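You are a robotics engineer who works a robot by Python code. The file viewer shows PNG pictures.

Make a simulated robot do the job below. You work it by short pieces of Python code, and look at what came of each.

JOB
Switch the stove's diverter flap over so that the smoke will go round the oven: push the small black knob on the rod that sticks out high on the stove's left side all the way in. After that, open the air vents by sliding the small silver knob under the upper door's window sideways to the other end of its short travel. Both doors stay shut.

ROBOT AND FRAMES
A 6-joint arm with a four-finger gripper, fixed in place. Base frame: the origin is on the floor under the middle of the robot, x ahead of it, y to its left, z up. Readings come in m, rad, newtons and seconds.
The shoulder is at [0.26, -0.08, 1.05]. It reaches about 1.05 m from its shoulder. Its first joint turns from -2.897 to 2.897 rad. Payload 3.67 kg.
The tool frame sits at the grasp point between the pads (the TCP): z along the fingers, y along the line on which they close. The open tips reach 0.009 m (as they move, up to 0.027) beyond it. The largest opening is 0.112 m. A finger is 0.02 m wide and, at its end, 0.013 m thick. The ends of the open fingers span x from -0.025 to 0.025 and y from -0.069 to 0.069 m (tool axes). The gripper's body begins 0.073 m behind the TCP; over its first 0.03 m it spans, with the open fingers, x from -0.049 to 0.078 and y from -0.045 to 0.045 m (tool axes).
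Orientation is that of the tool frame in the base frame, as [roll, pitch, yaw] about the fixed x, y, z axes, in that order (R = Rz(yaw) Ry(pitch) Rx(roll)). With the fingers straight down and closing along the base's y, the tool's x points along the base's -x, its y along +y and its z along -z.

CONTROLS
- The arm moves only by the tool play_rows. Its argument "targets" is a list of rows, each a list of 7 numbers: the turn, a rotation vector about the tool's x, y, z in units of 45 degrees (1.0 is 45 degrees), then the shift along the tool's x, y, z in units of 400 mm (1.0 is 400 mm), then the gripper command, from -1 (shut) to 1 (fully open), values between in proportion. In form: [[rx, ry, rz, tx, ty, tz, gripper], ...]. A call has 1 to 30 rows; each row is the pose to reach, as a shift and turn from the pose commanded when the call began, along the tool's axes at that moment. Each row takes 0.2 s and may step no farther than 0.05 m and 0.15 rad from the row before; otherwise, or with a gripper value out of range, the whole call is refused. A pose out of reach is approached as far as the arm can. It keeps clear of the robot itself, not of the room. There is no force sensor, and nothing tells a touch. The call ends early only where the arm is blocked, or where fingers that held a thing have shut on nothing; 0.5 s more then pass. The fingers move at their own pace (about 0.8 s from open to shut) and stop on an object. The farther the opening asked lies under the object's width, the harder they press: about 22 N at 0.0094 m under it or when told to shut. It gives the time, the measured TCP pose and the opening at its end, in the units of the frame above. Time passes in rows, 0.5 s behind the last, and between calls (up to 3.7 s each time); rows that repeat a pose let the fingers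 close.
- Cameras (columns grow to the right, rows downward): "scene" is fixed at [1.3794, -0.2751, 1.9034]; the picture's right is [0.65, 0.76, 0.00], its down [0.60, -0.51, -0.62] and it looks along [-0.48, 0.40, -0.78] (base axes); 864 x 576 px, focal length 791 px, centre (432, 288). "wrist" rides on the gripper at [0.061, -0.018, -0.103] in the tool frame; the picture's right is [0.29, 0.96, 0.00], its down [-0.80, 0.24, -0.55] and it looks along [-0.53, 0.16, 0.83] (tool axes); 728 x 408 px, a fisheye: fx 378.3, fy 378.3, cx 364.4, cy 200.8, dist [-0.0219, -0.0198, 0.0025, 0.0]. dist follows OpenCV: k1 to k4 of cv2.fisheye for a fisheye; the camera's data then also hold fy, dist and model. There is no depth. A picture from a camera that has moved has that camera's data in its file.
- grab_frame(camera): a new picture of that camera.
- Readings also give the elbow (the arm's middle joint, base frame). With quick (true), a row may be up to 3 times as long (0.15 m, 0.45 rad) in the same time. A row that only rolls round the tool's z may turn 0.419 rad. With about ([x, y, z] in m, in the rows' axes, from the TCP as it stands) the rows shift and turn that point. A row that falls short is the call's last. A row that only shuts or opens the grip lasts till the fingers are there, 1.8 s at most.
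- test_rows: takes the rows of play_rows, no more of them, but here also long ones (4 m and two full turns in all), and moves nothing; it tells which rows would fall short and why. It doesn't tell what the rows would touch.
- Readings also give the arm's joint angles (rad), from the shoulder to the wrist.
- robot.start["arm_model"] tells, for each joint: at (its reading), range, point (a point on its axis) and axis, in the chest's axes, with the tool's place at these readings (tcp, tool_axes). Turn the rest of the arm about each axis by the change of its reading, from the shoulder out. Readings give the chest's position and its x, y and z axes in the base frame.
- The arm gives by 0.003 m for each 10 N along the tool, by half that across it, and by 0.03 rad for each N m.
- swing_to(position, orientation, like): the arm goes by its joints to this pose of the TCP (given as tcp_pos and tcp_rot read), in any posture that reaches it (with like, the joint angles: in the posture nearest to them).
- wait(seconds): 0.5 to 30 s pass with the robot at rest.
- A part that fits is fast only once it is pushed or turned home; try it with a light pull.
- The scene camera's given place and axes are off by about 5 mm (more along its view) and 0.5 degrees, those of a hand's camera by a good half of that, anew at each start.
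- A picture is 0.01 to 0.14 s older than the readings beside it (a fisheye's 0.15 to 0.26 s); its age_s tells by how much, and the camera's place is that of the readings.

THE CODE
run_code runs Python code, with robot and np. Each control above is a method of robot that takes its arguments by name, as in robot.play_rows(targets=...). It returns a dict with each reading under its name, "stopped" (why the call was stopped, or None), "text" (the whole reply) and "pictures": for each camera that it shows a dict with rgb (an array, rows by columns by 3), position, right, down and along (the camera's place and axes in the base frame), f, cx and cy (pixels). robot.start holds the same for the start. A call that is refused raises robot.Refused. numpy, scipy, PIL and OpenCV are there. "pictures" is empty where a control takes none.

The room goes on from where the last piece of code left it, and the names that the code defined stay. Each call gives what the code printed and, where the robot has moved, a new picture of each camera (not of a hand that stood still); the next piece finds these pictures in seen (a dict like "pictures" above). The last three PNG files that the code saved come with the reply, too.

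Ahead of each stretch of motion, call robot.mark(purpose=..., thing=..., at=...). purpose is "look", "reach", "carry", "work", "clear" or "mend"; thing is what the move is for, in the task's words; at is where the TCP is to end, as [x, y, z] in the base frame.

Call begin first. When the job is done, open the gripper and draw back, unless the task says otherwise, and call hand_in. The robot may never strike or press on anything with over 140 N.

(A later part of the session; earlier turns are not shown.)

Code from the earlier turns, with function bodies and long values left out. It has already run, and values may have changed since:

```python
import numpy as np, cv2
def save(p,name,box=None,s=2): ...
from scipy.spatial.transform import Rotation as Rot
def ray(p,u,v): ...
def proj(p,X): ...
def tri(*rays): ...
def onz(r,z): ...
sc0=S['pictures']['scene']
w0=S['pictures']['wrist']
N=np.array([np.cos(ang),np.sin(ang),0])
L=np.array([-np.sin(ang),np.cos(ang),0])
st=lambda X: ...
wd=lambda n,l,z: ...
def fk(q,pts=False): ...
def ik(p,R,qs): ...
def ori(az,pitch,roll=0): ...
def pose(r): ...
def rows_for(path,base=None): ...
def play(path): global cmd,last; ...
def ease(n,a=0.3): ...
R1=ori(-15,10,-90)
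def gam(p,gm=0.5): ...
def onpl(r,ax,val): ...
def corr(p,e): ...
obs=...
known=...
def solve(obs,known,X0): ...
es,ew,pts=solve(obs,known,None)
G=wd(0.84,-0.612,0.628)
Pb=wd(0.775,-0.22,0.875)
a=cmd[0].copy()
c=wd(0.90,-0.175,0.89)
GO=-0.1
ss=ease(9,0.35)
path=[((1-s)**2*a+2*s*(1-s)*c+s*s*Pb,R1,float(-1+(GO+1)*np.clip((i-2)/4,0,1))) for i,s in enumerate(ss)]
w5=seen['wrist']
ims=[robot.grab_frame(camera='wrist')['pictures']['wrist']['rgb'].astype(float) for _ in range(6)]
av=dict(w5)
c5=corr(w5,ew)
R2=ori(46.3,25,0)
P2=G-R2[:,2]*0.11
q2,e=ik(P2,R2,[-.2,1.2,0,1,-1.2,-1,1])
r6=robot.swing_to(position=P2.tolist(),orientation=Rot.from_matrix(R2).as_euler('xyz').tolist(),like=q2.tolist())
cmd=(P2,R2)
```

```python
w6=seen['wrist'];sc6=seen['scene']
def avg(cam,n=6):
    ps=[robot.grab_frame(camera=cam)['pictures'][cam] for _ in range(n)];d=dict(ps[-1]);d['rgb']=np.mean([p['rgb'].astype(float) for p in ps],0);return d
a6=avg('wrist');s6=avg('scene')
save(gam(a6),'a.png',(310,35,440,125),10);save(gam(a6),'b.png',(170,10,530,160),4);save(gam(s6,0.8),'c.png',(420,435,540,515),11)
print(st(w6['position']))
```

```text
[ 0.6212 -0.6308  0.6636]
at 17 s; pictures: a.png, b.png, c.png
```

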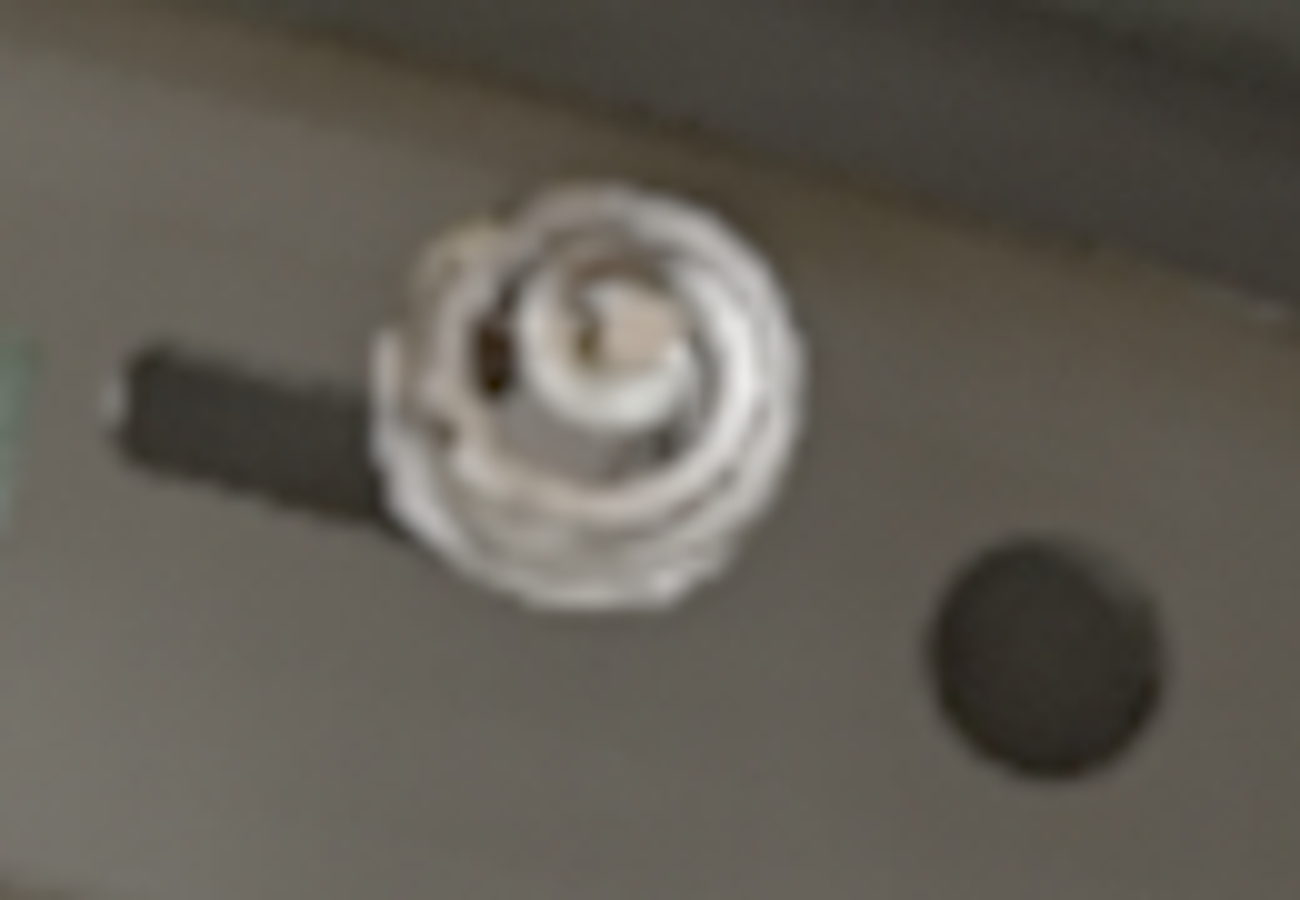

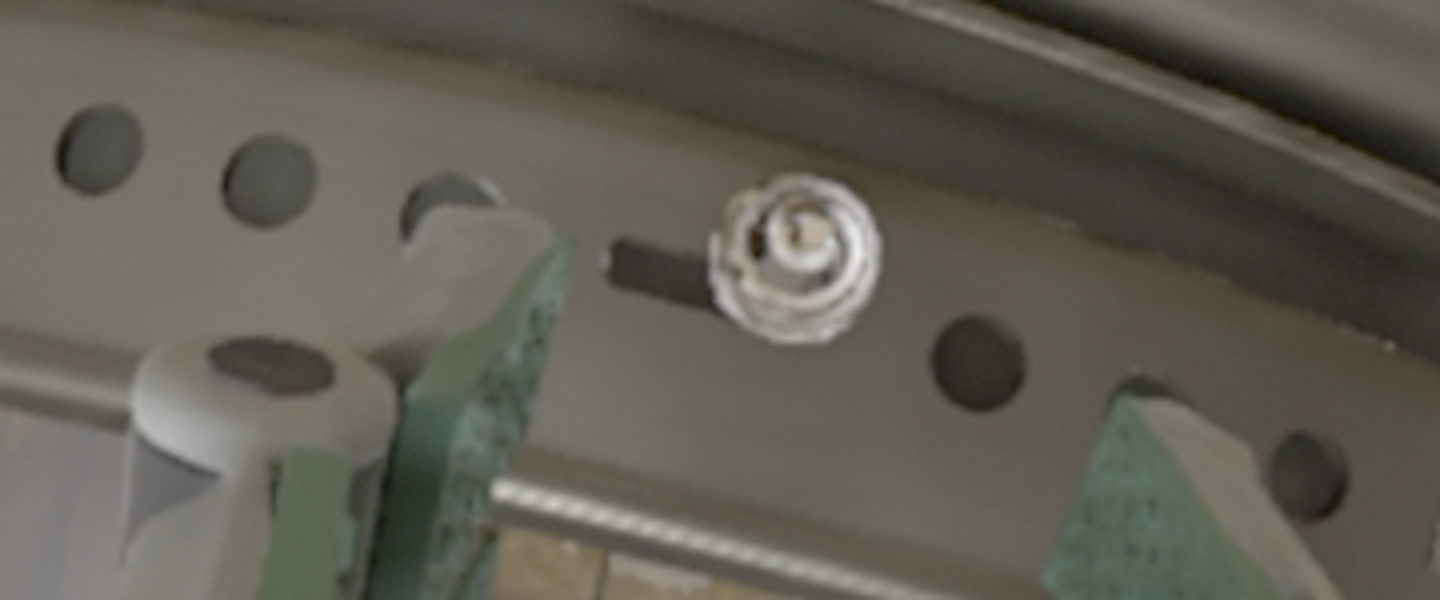

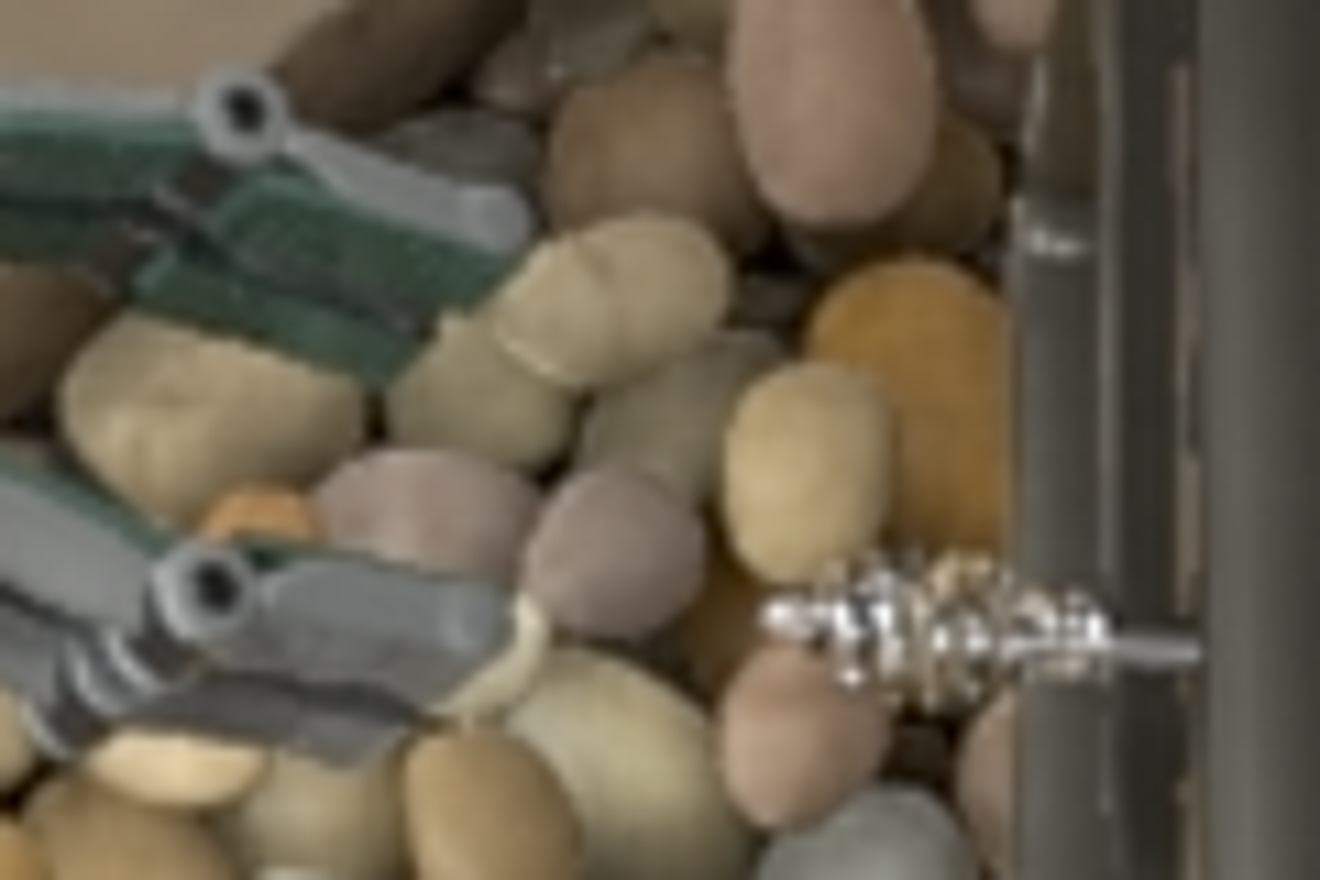

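```python
pB,RB=pose(r6)
obs2=dict(obs)
obs2['stip']=[(sc6,490.0,490.3,.7),(w0,404.8,272.5,.7),(w6,371.5,67.8,1.2)]
obs2['smid']=[(sc6,504.0,491.8,.7),(w0,409.3,279.3,1.0),(w6,368.3,74.1,1.0)]
obs2['hL1']=[(w0,433.1,283.1,.7),(w6,414.0,100.3,1.)]
obs2['hL3']=[(w0,460.7,271.8,.7),(w6,496.4,128.4,1.)]
obs2['hR2']=[(w0,382.0,303.2,.7),(w6,236.8,54.7,1.)]
obs2['hR3']=[(w0,369.8,307.5,.7),(w6,194.3,46.9,1.)]
obs2['slotR']=[(w0,406.6,293.6,1),(w6,321.6,74.8,1.)]
es2,ew2,pts2=solve(obs2,known,None)
c6=corr(w6,ew2);cs=corr(sc6,es2)
print('rod base',st(onz(ray(cs,528.5,493.8),pts2['smid'][2])))
for x,y in ((-.025,.025),(.025,.025),(-.025,-.025),(.025,-.025)): print(x,y,proj(cs,pB+RB@[x,y,0.025]),proj(c6,pB+RB@[x,y,0.025]))
print('dia',42.5/378.3*np.linalg.norm(pts2['smid']-c6['position']))
print('slotL',st(onpl(ray(corr(w0,ew2),421.5,287.7),N,st(pts2['slotR'])[0])))
```

```text
[-0.0016  0.0011 -0.0071 -0.0014 -0.0033 -0.0028 -0.0021  0.0031 -0.0012
 -0.0039  0.0049 -0.0001] [-0.4  0.3 -1.  -0.2 -0.5 -0.4 -0.8  1.2 -0.5 -1.   1.2 -0.  -1.   0.8
  0.4  0.6 -0.4  0.7 -0.   0.9 -0.3  0.3  0.5  0.3  0.  -0.  -0.3 -0.1
  0.  -0.4  0.3 -0.5 -0.3 -0.1 -0.1  0.1  0.  -0.  -0.   0.   0.  -0.
  0.7 -0.3 -0.3 -0.   0.2 -0.  -0.1 -0.  -0.2  0.2  0.1 -0.   0.7 -0.7
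  0.8 -1.  -0.1 -0.7]
ball [ 0.9509 -0.2051  0.8834] [0.001  0.0011 0.0009]
stip [ 0.8151 -0.6133  0.625 ] [0.0024 0.0009 0.001 ]
ltip [ 0.8156 -0.614   0.2908] [0.0037 0.004  0.0109]
smid [ 0.8393 -0.6124  0.6239] [0.0025 0.0009 0.001 ]
hL1 [ 0.8796 -0.5724  0.6246] [0.003  0.0011 0.0011]
hL3 [ 0.8797 -0.5047  0.6246] [0.0026 0.0014 0.0011]
hR2 [ 0.8802 -0.7017  0.6248] [0.0037 0.0016 0.0012]
hR3 [ 0.8795 -0.7349  0.6251] [0.0038 0.002  0.0013]
slotR [ 0.8792 -0.6393  0.6253] [0.0044 0.0011 0.0012]
rod base [ 0.8813 -0.6139  0.6239]
-0.025 0.025 [468.2436 459.2816] [406.8863 208.4461]
0.025 0.025 [455.1666 470.4811] [452.256  102.9322]
-0.025 -0.025 [467.278  487.1624] [292.3111 179.6213]
0.025 -0.025 [453.9238 497.8638] [321.7115  63.5967]
dia 0.025231765414884807
slotL [ 0.8792 -0.601   0.6247]
at 17 s; pictures: none, as the robot has not moved
```

```python
offB=cmd[0]-pB
Gp=wd(0.839,-0.6128,0.6243)-R2[:,2]*0.006
a=cmd[0].copy();b=Gp+offB;GC=-0.75
path=[(a+(b-a)*s,R2,GO) for s in ease(7,0.35)]+[(b,R2,GC)]
robot.mark(purpose='reach',thing='small silver knob under the upper door\'s window',at=Gp.tolist())
r7=play(path)
```

```text
rows 8 max step 0.0224 0
clock: 19.4
tcp_pos: [1.0178, 0.1798, 0.6259]
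tcp_rot: [3.135, 1.137, -2.335]
finger_gap: 0.0226
joint angles: [-0.257, 1.447, 0.0, 1.395, -0.665, -0.89, 0.204]
elbow: [0.6718, 0.0262, 1.0597]
joints allow a turn about the tool's z of: [2.793, -3.142]
chest position: [0.2609, 0.0, 1.0495]
chest axes: [[1.0, 0.0, -0.0019], [0.0, 1.0, -0.0002], [0.0019, 0.0002, 1.0]]
stopped None st [ 0.8332 -0.6116  0.6259] err [ 0.0008  0.0011 -0.0007] [0.0038 0.0003 0.0045]
at 19 s; pictures: scene, wrist
```

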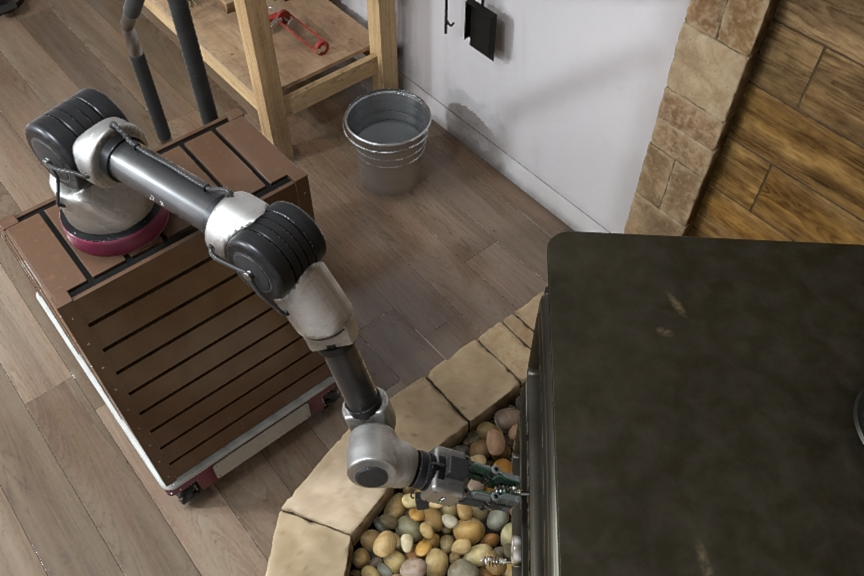

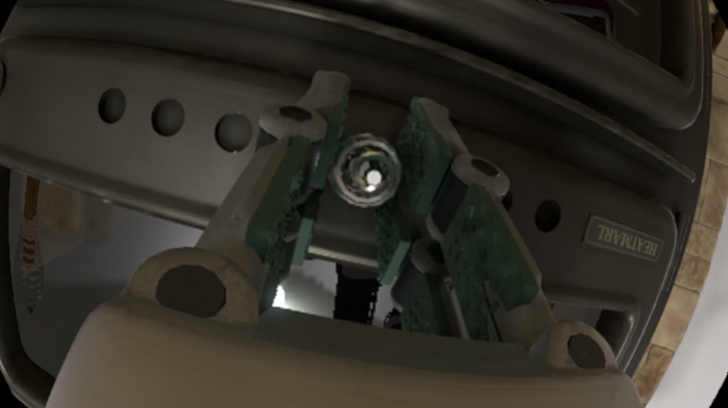

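```python
w7=seen['wrist'];sc7=seen['scene']
c0=cmd[0].copy()
path=[(c0-L*d,R2,GC) for d in (0.003,0.008,0.013,0.017,0.020,0.022)]
robot.mark(purpose='work',thing='small silver knob under the upper door\'s window',at=(Gp-L*0.017).tolist())
r8=play(path)
```

```text
rows 6 max step 0.005 0
clock: 20.9
tcp_pos: [1.0285, 0.1682, 0.6254]
tcp_rot: [3.129, 1.133, -2.333]
finger_gap: 0.0226
joint angles: [-0.229, 1.461, 0.0, 1.356, -0.717, -0.876, 0.239]
elbow: [0.6738, 0.0158, 1.0587]
joints allow a turn about the tool's z of: [2.618, -3.142]
chest position: [0.2621, 0.0005, 1.0496]
chest axes: [[1.0, 0.0004, -0.0016], [-0.0004, 1.0, -0.0006], [0.0016, 0.0006, 1.0]]
stopped None st [ 0.8322 -0.6274  0.6254] err [-0.0002  0.0074 -0.0012] [0.0026 0.0049 0.0119]
at 21 s; pictures: scene, wrist
```

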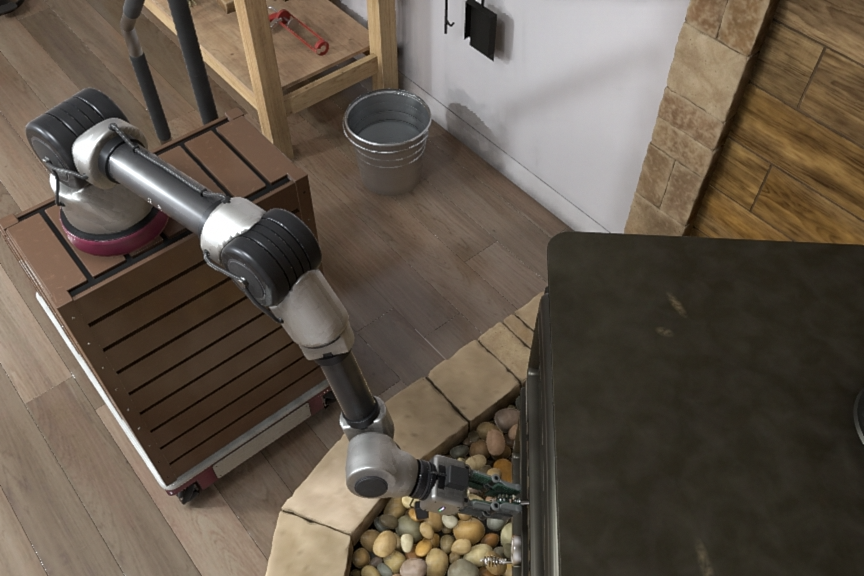

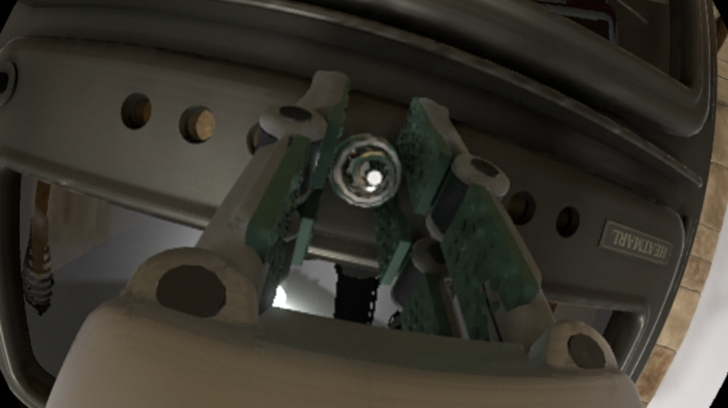

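```python
a8=avg('wrist');s8=avg('scene')
save(gam(a8),'a.png',(105,80,285,165),7);save(gam(a8),'b.png',(490,175,600,250),10)
im=np.concatenate([gam(sc7,0.8)[470:525,480:540],gam(s8,0.8)[470:525,480:540]],1);save(im,'c.png',None,11)
```

```text
at 21 s; pictures: a.png, b.png, c.png
```

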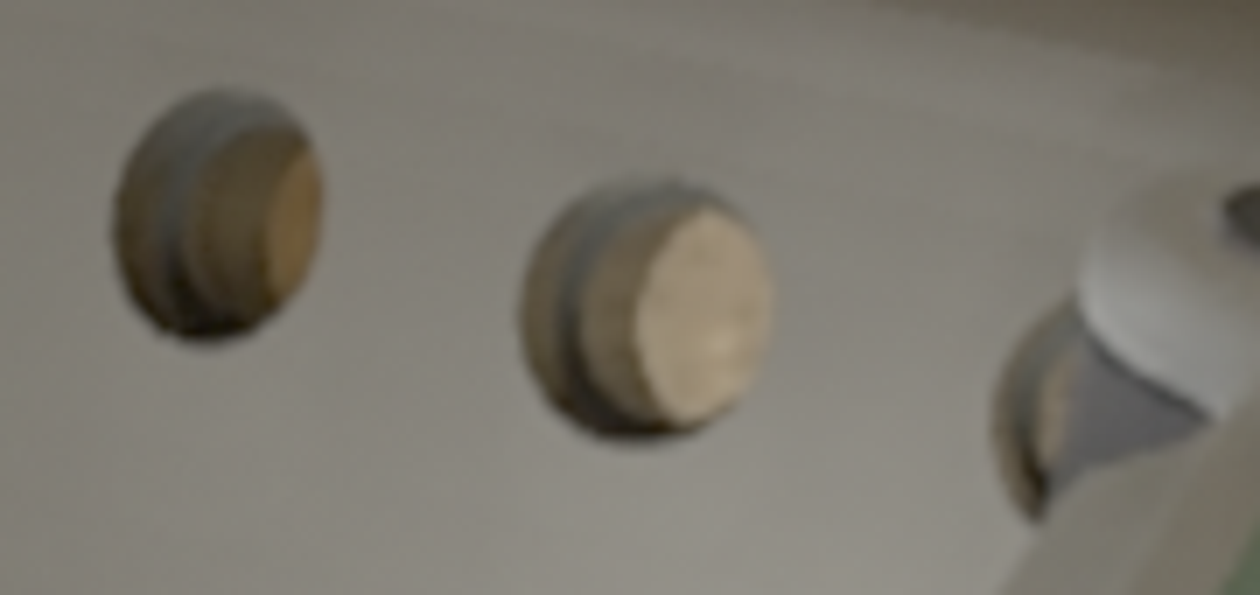

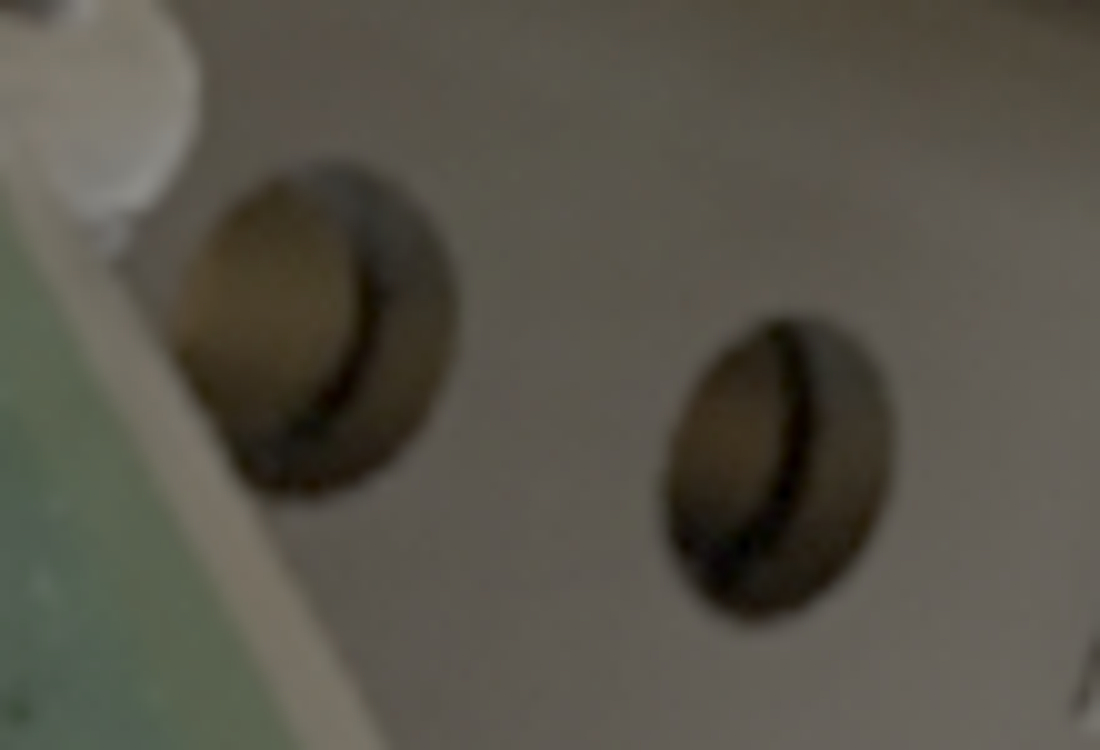

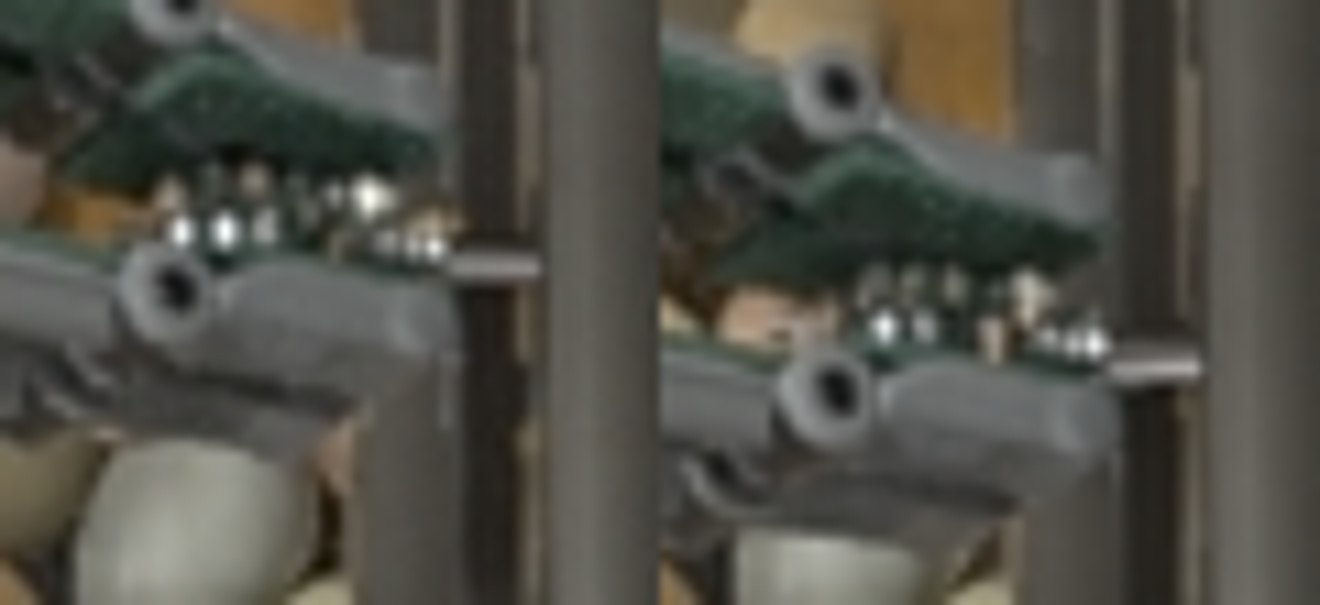

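```python
c0=cmd[0].copy();a=c0+L*0.004;b=a-R2[:,2]*0.16
path=[(c0+L*0.001,R2,GO),(c0+L*0.003,R2,GO),(a,R2,GO)]
ss=ease(8,0.35)
path+=[(a+(b-a)*s,R2,float(GO+(1-GO)*np.clip((i-0)/4,0,1))) for i,s in enumerate(ss)]
robot.mark(purpose='clear',thing='small silver knob under the upper door\'s window',at=b.tolist())
r9=play(path)
a9=avg('wrist');s9=avg('scene')
save(gam(a9),'a.png',(170,0,530,150),4)
im=np.concatenate([gam(x,0.8)[470:576,475:540] for x in (sc0,s8,s9)],1);save(im,'c.png',None,7)
```

```text
rows 11 max step 0.0307 0
clock: 24.2
tcp_pos: [0.9299, 0.0605, 0.6967]
tcp_rot: [-3.135, 1.132, -2.33]
finger_gap: 0.112
joint angles: [-0.073, 1.194, 0.0, 1.888, -0.749, -1.087, 0.04]
elbow: [0.6687, -0.0484, 1.1707]
joints allow a turn about the tool's z of: [2.967, -2.967]
chest position: [0.2617, 0.001, 1.0501]
chest axes: [[1.0, 0.0, -0.0018], [0.0, 1.0, 0.0002], [0.0018, -0.0002, 1.0]]
stopped None st [ 0.6862 -0.6305  0.6967] err [-0.0012  0.0002  0.0025] [-0.0037 -0.0003 -0.0025]
at 24 s; pictures: scene, wrist, a.png, c.png
```

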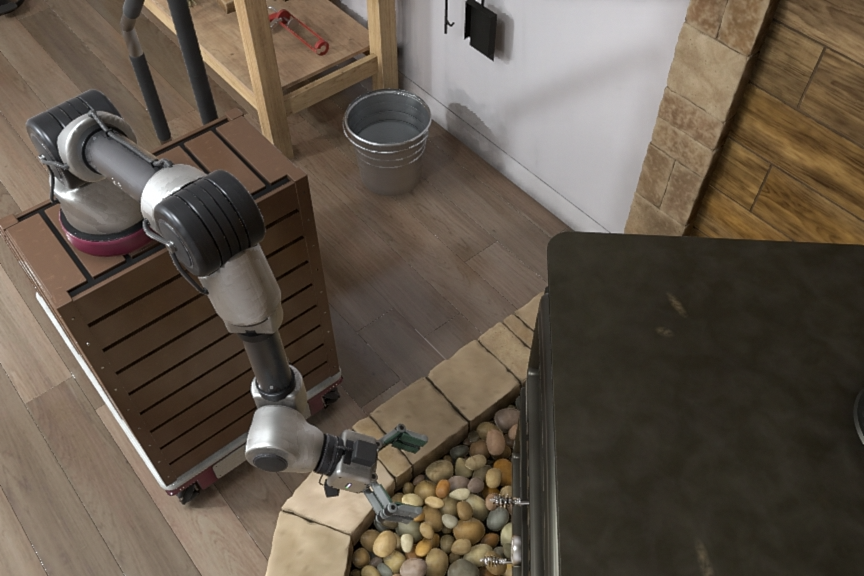

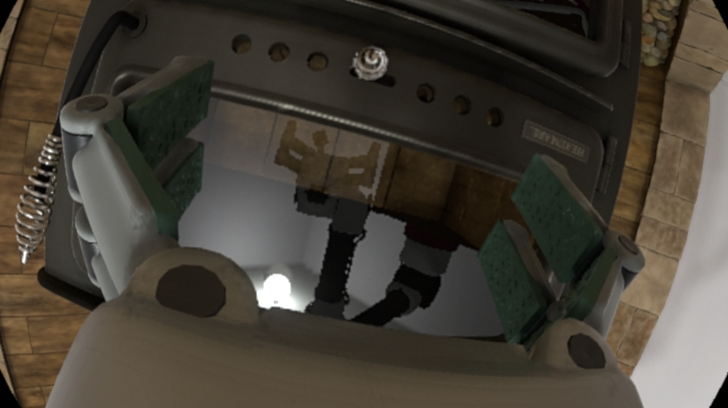

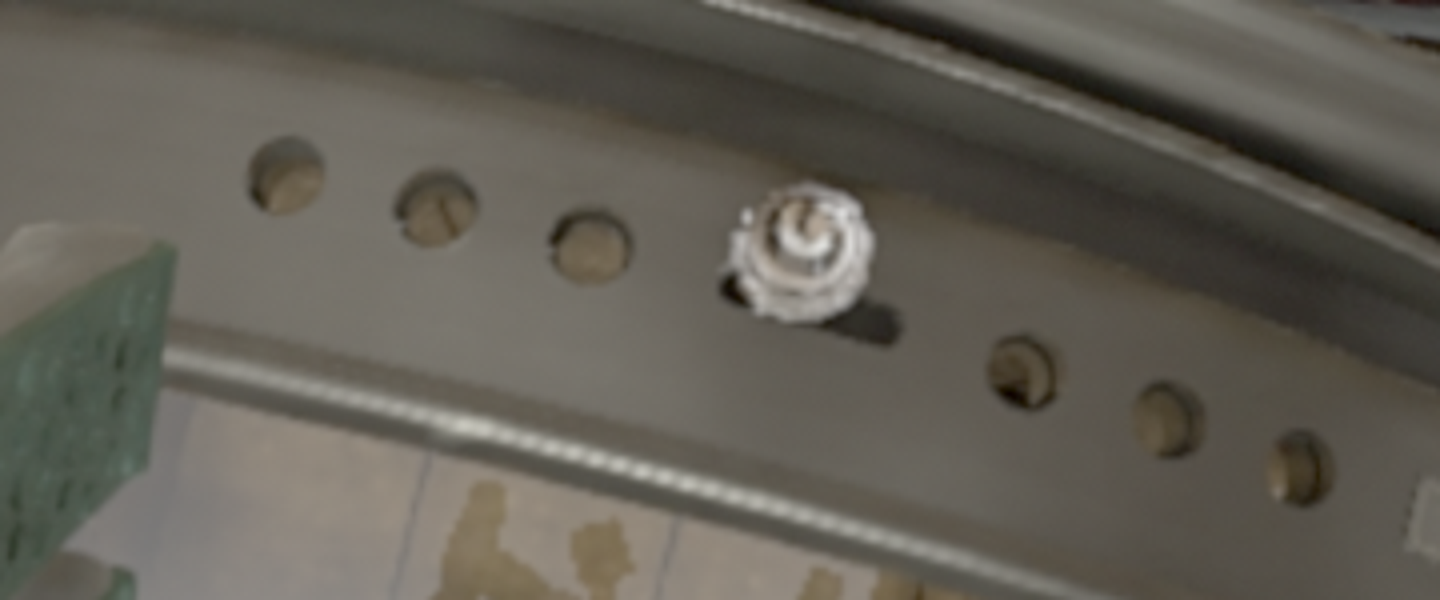

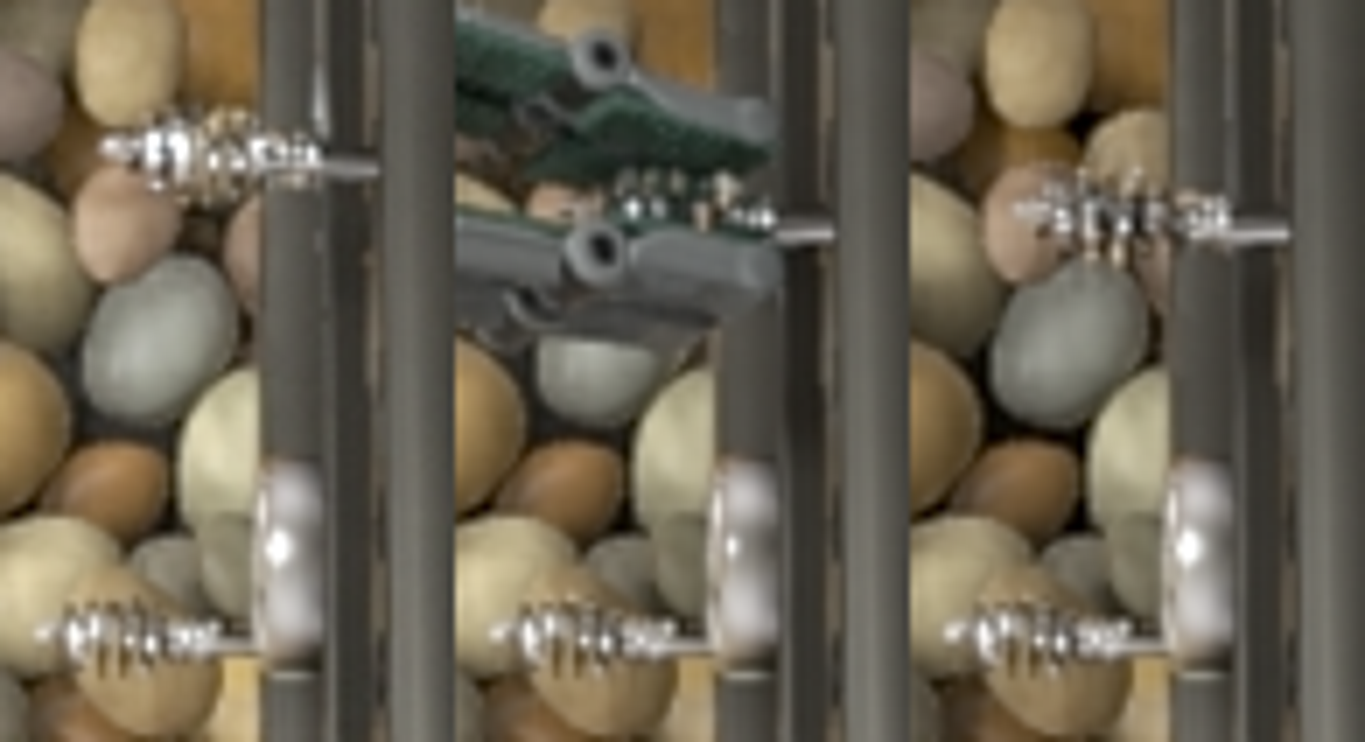

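Request:
hand_in()

```text
Handed in.
```

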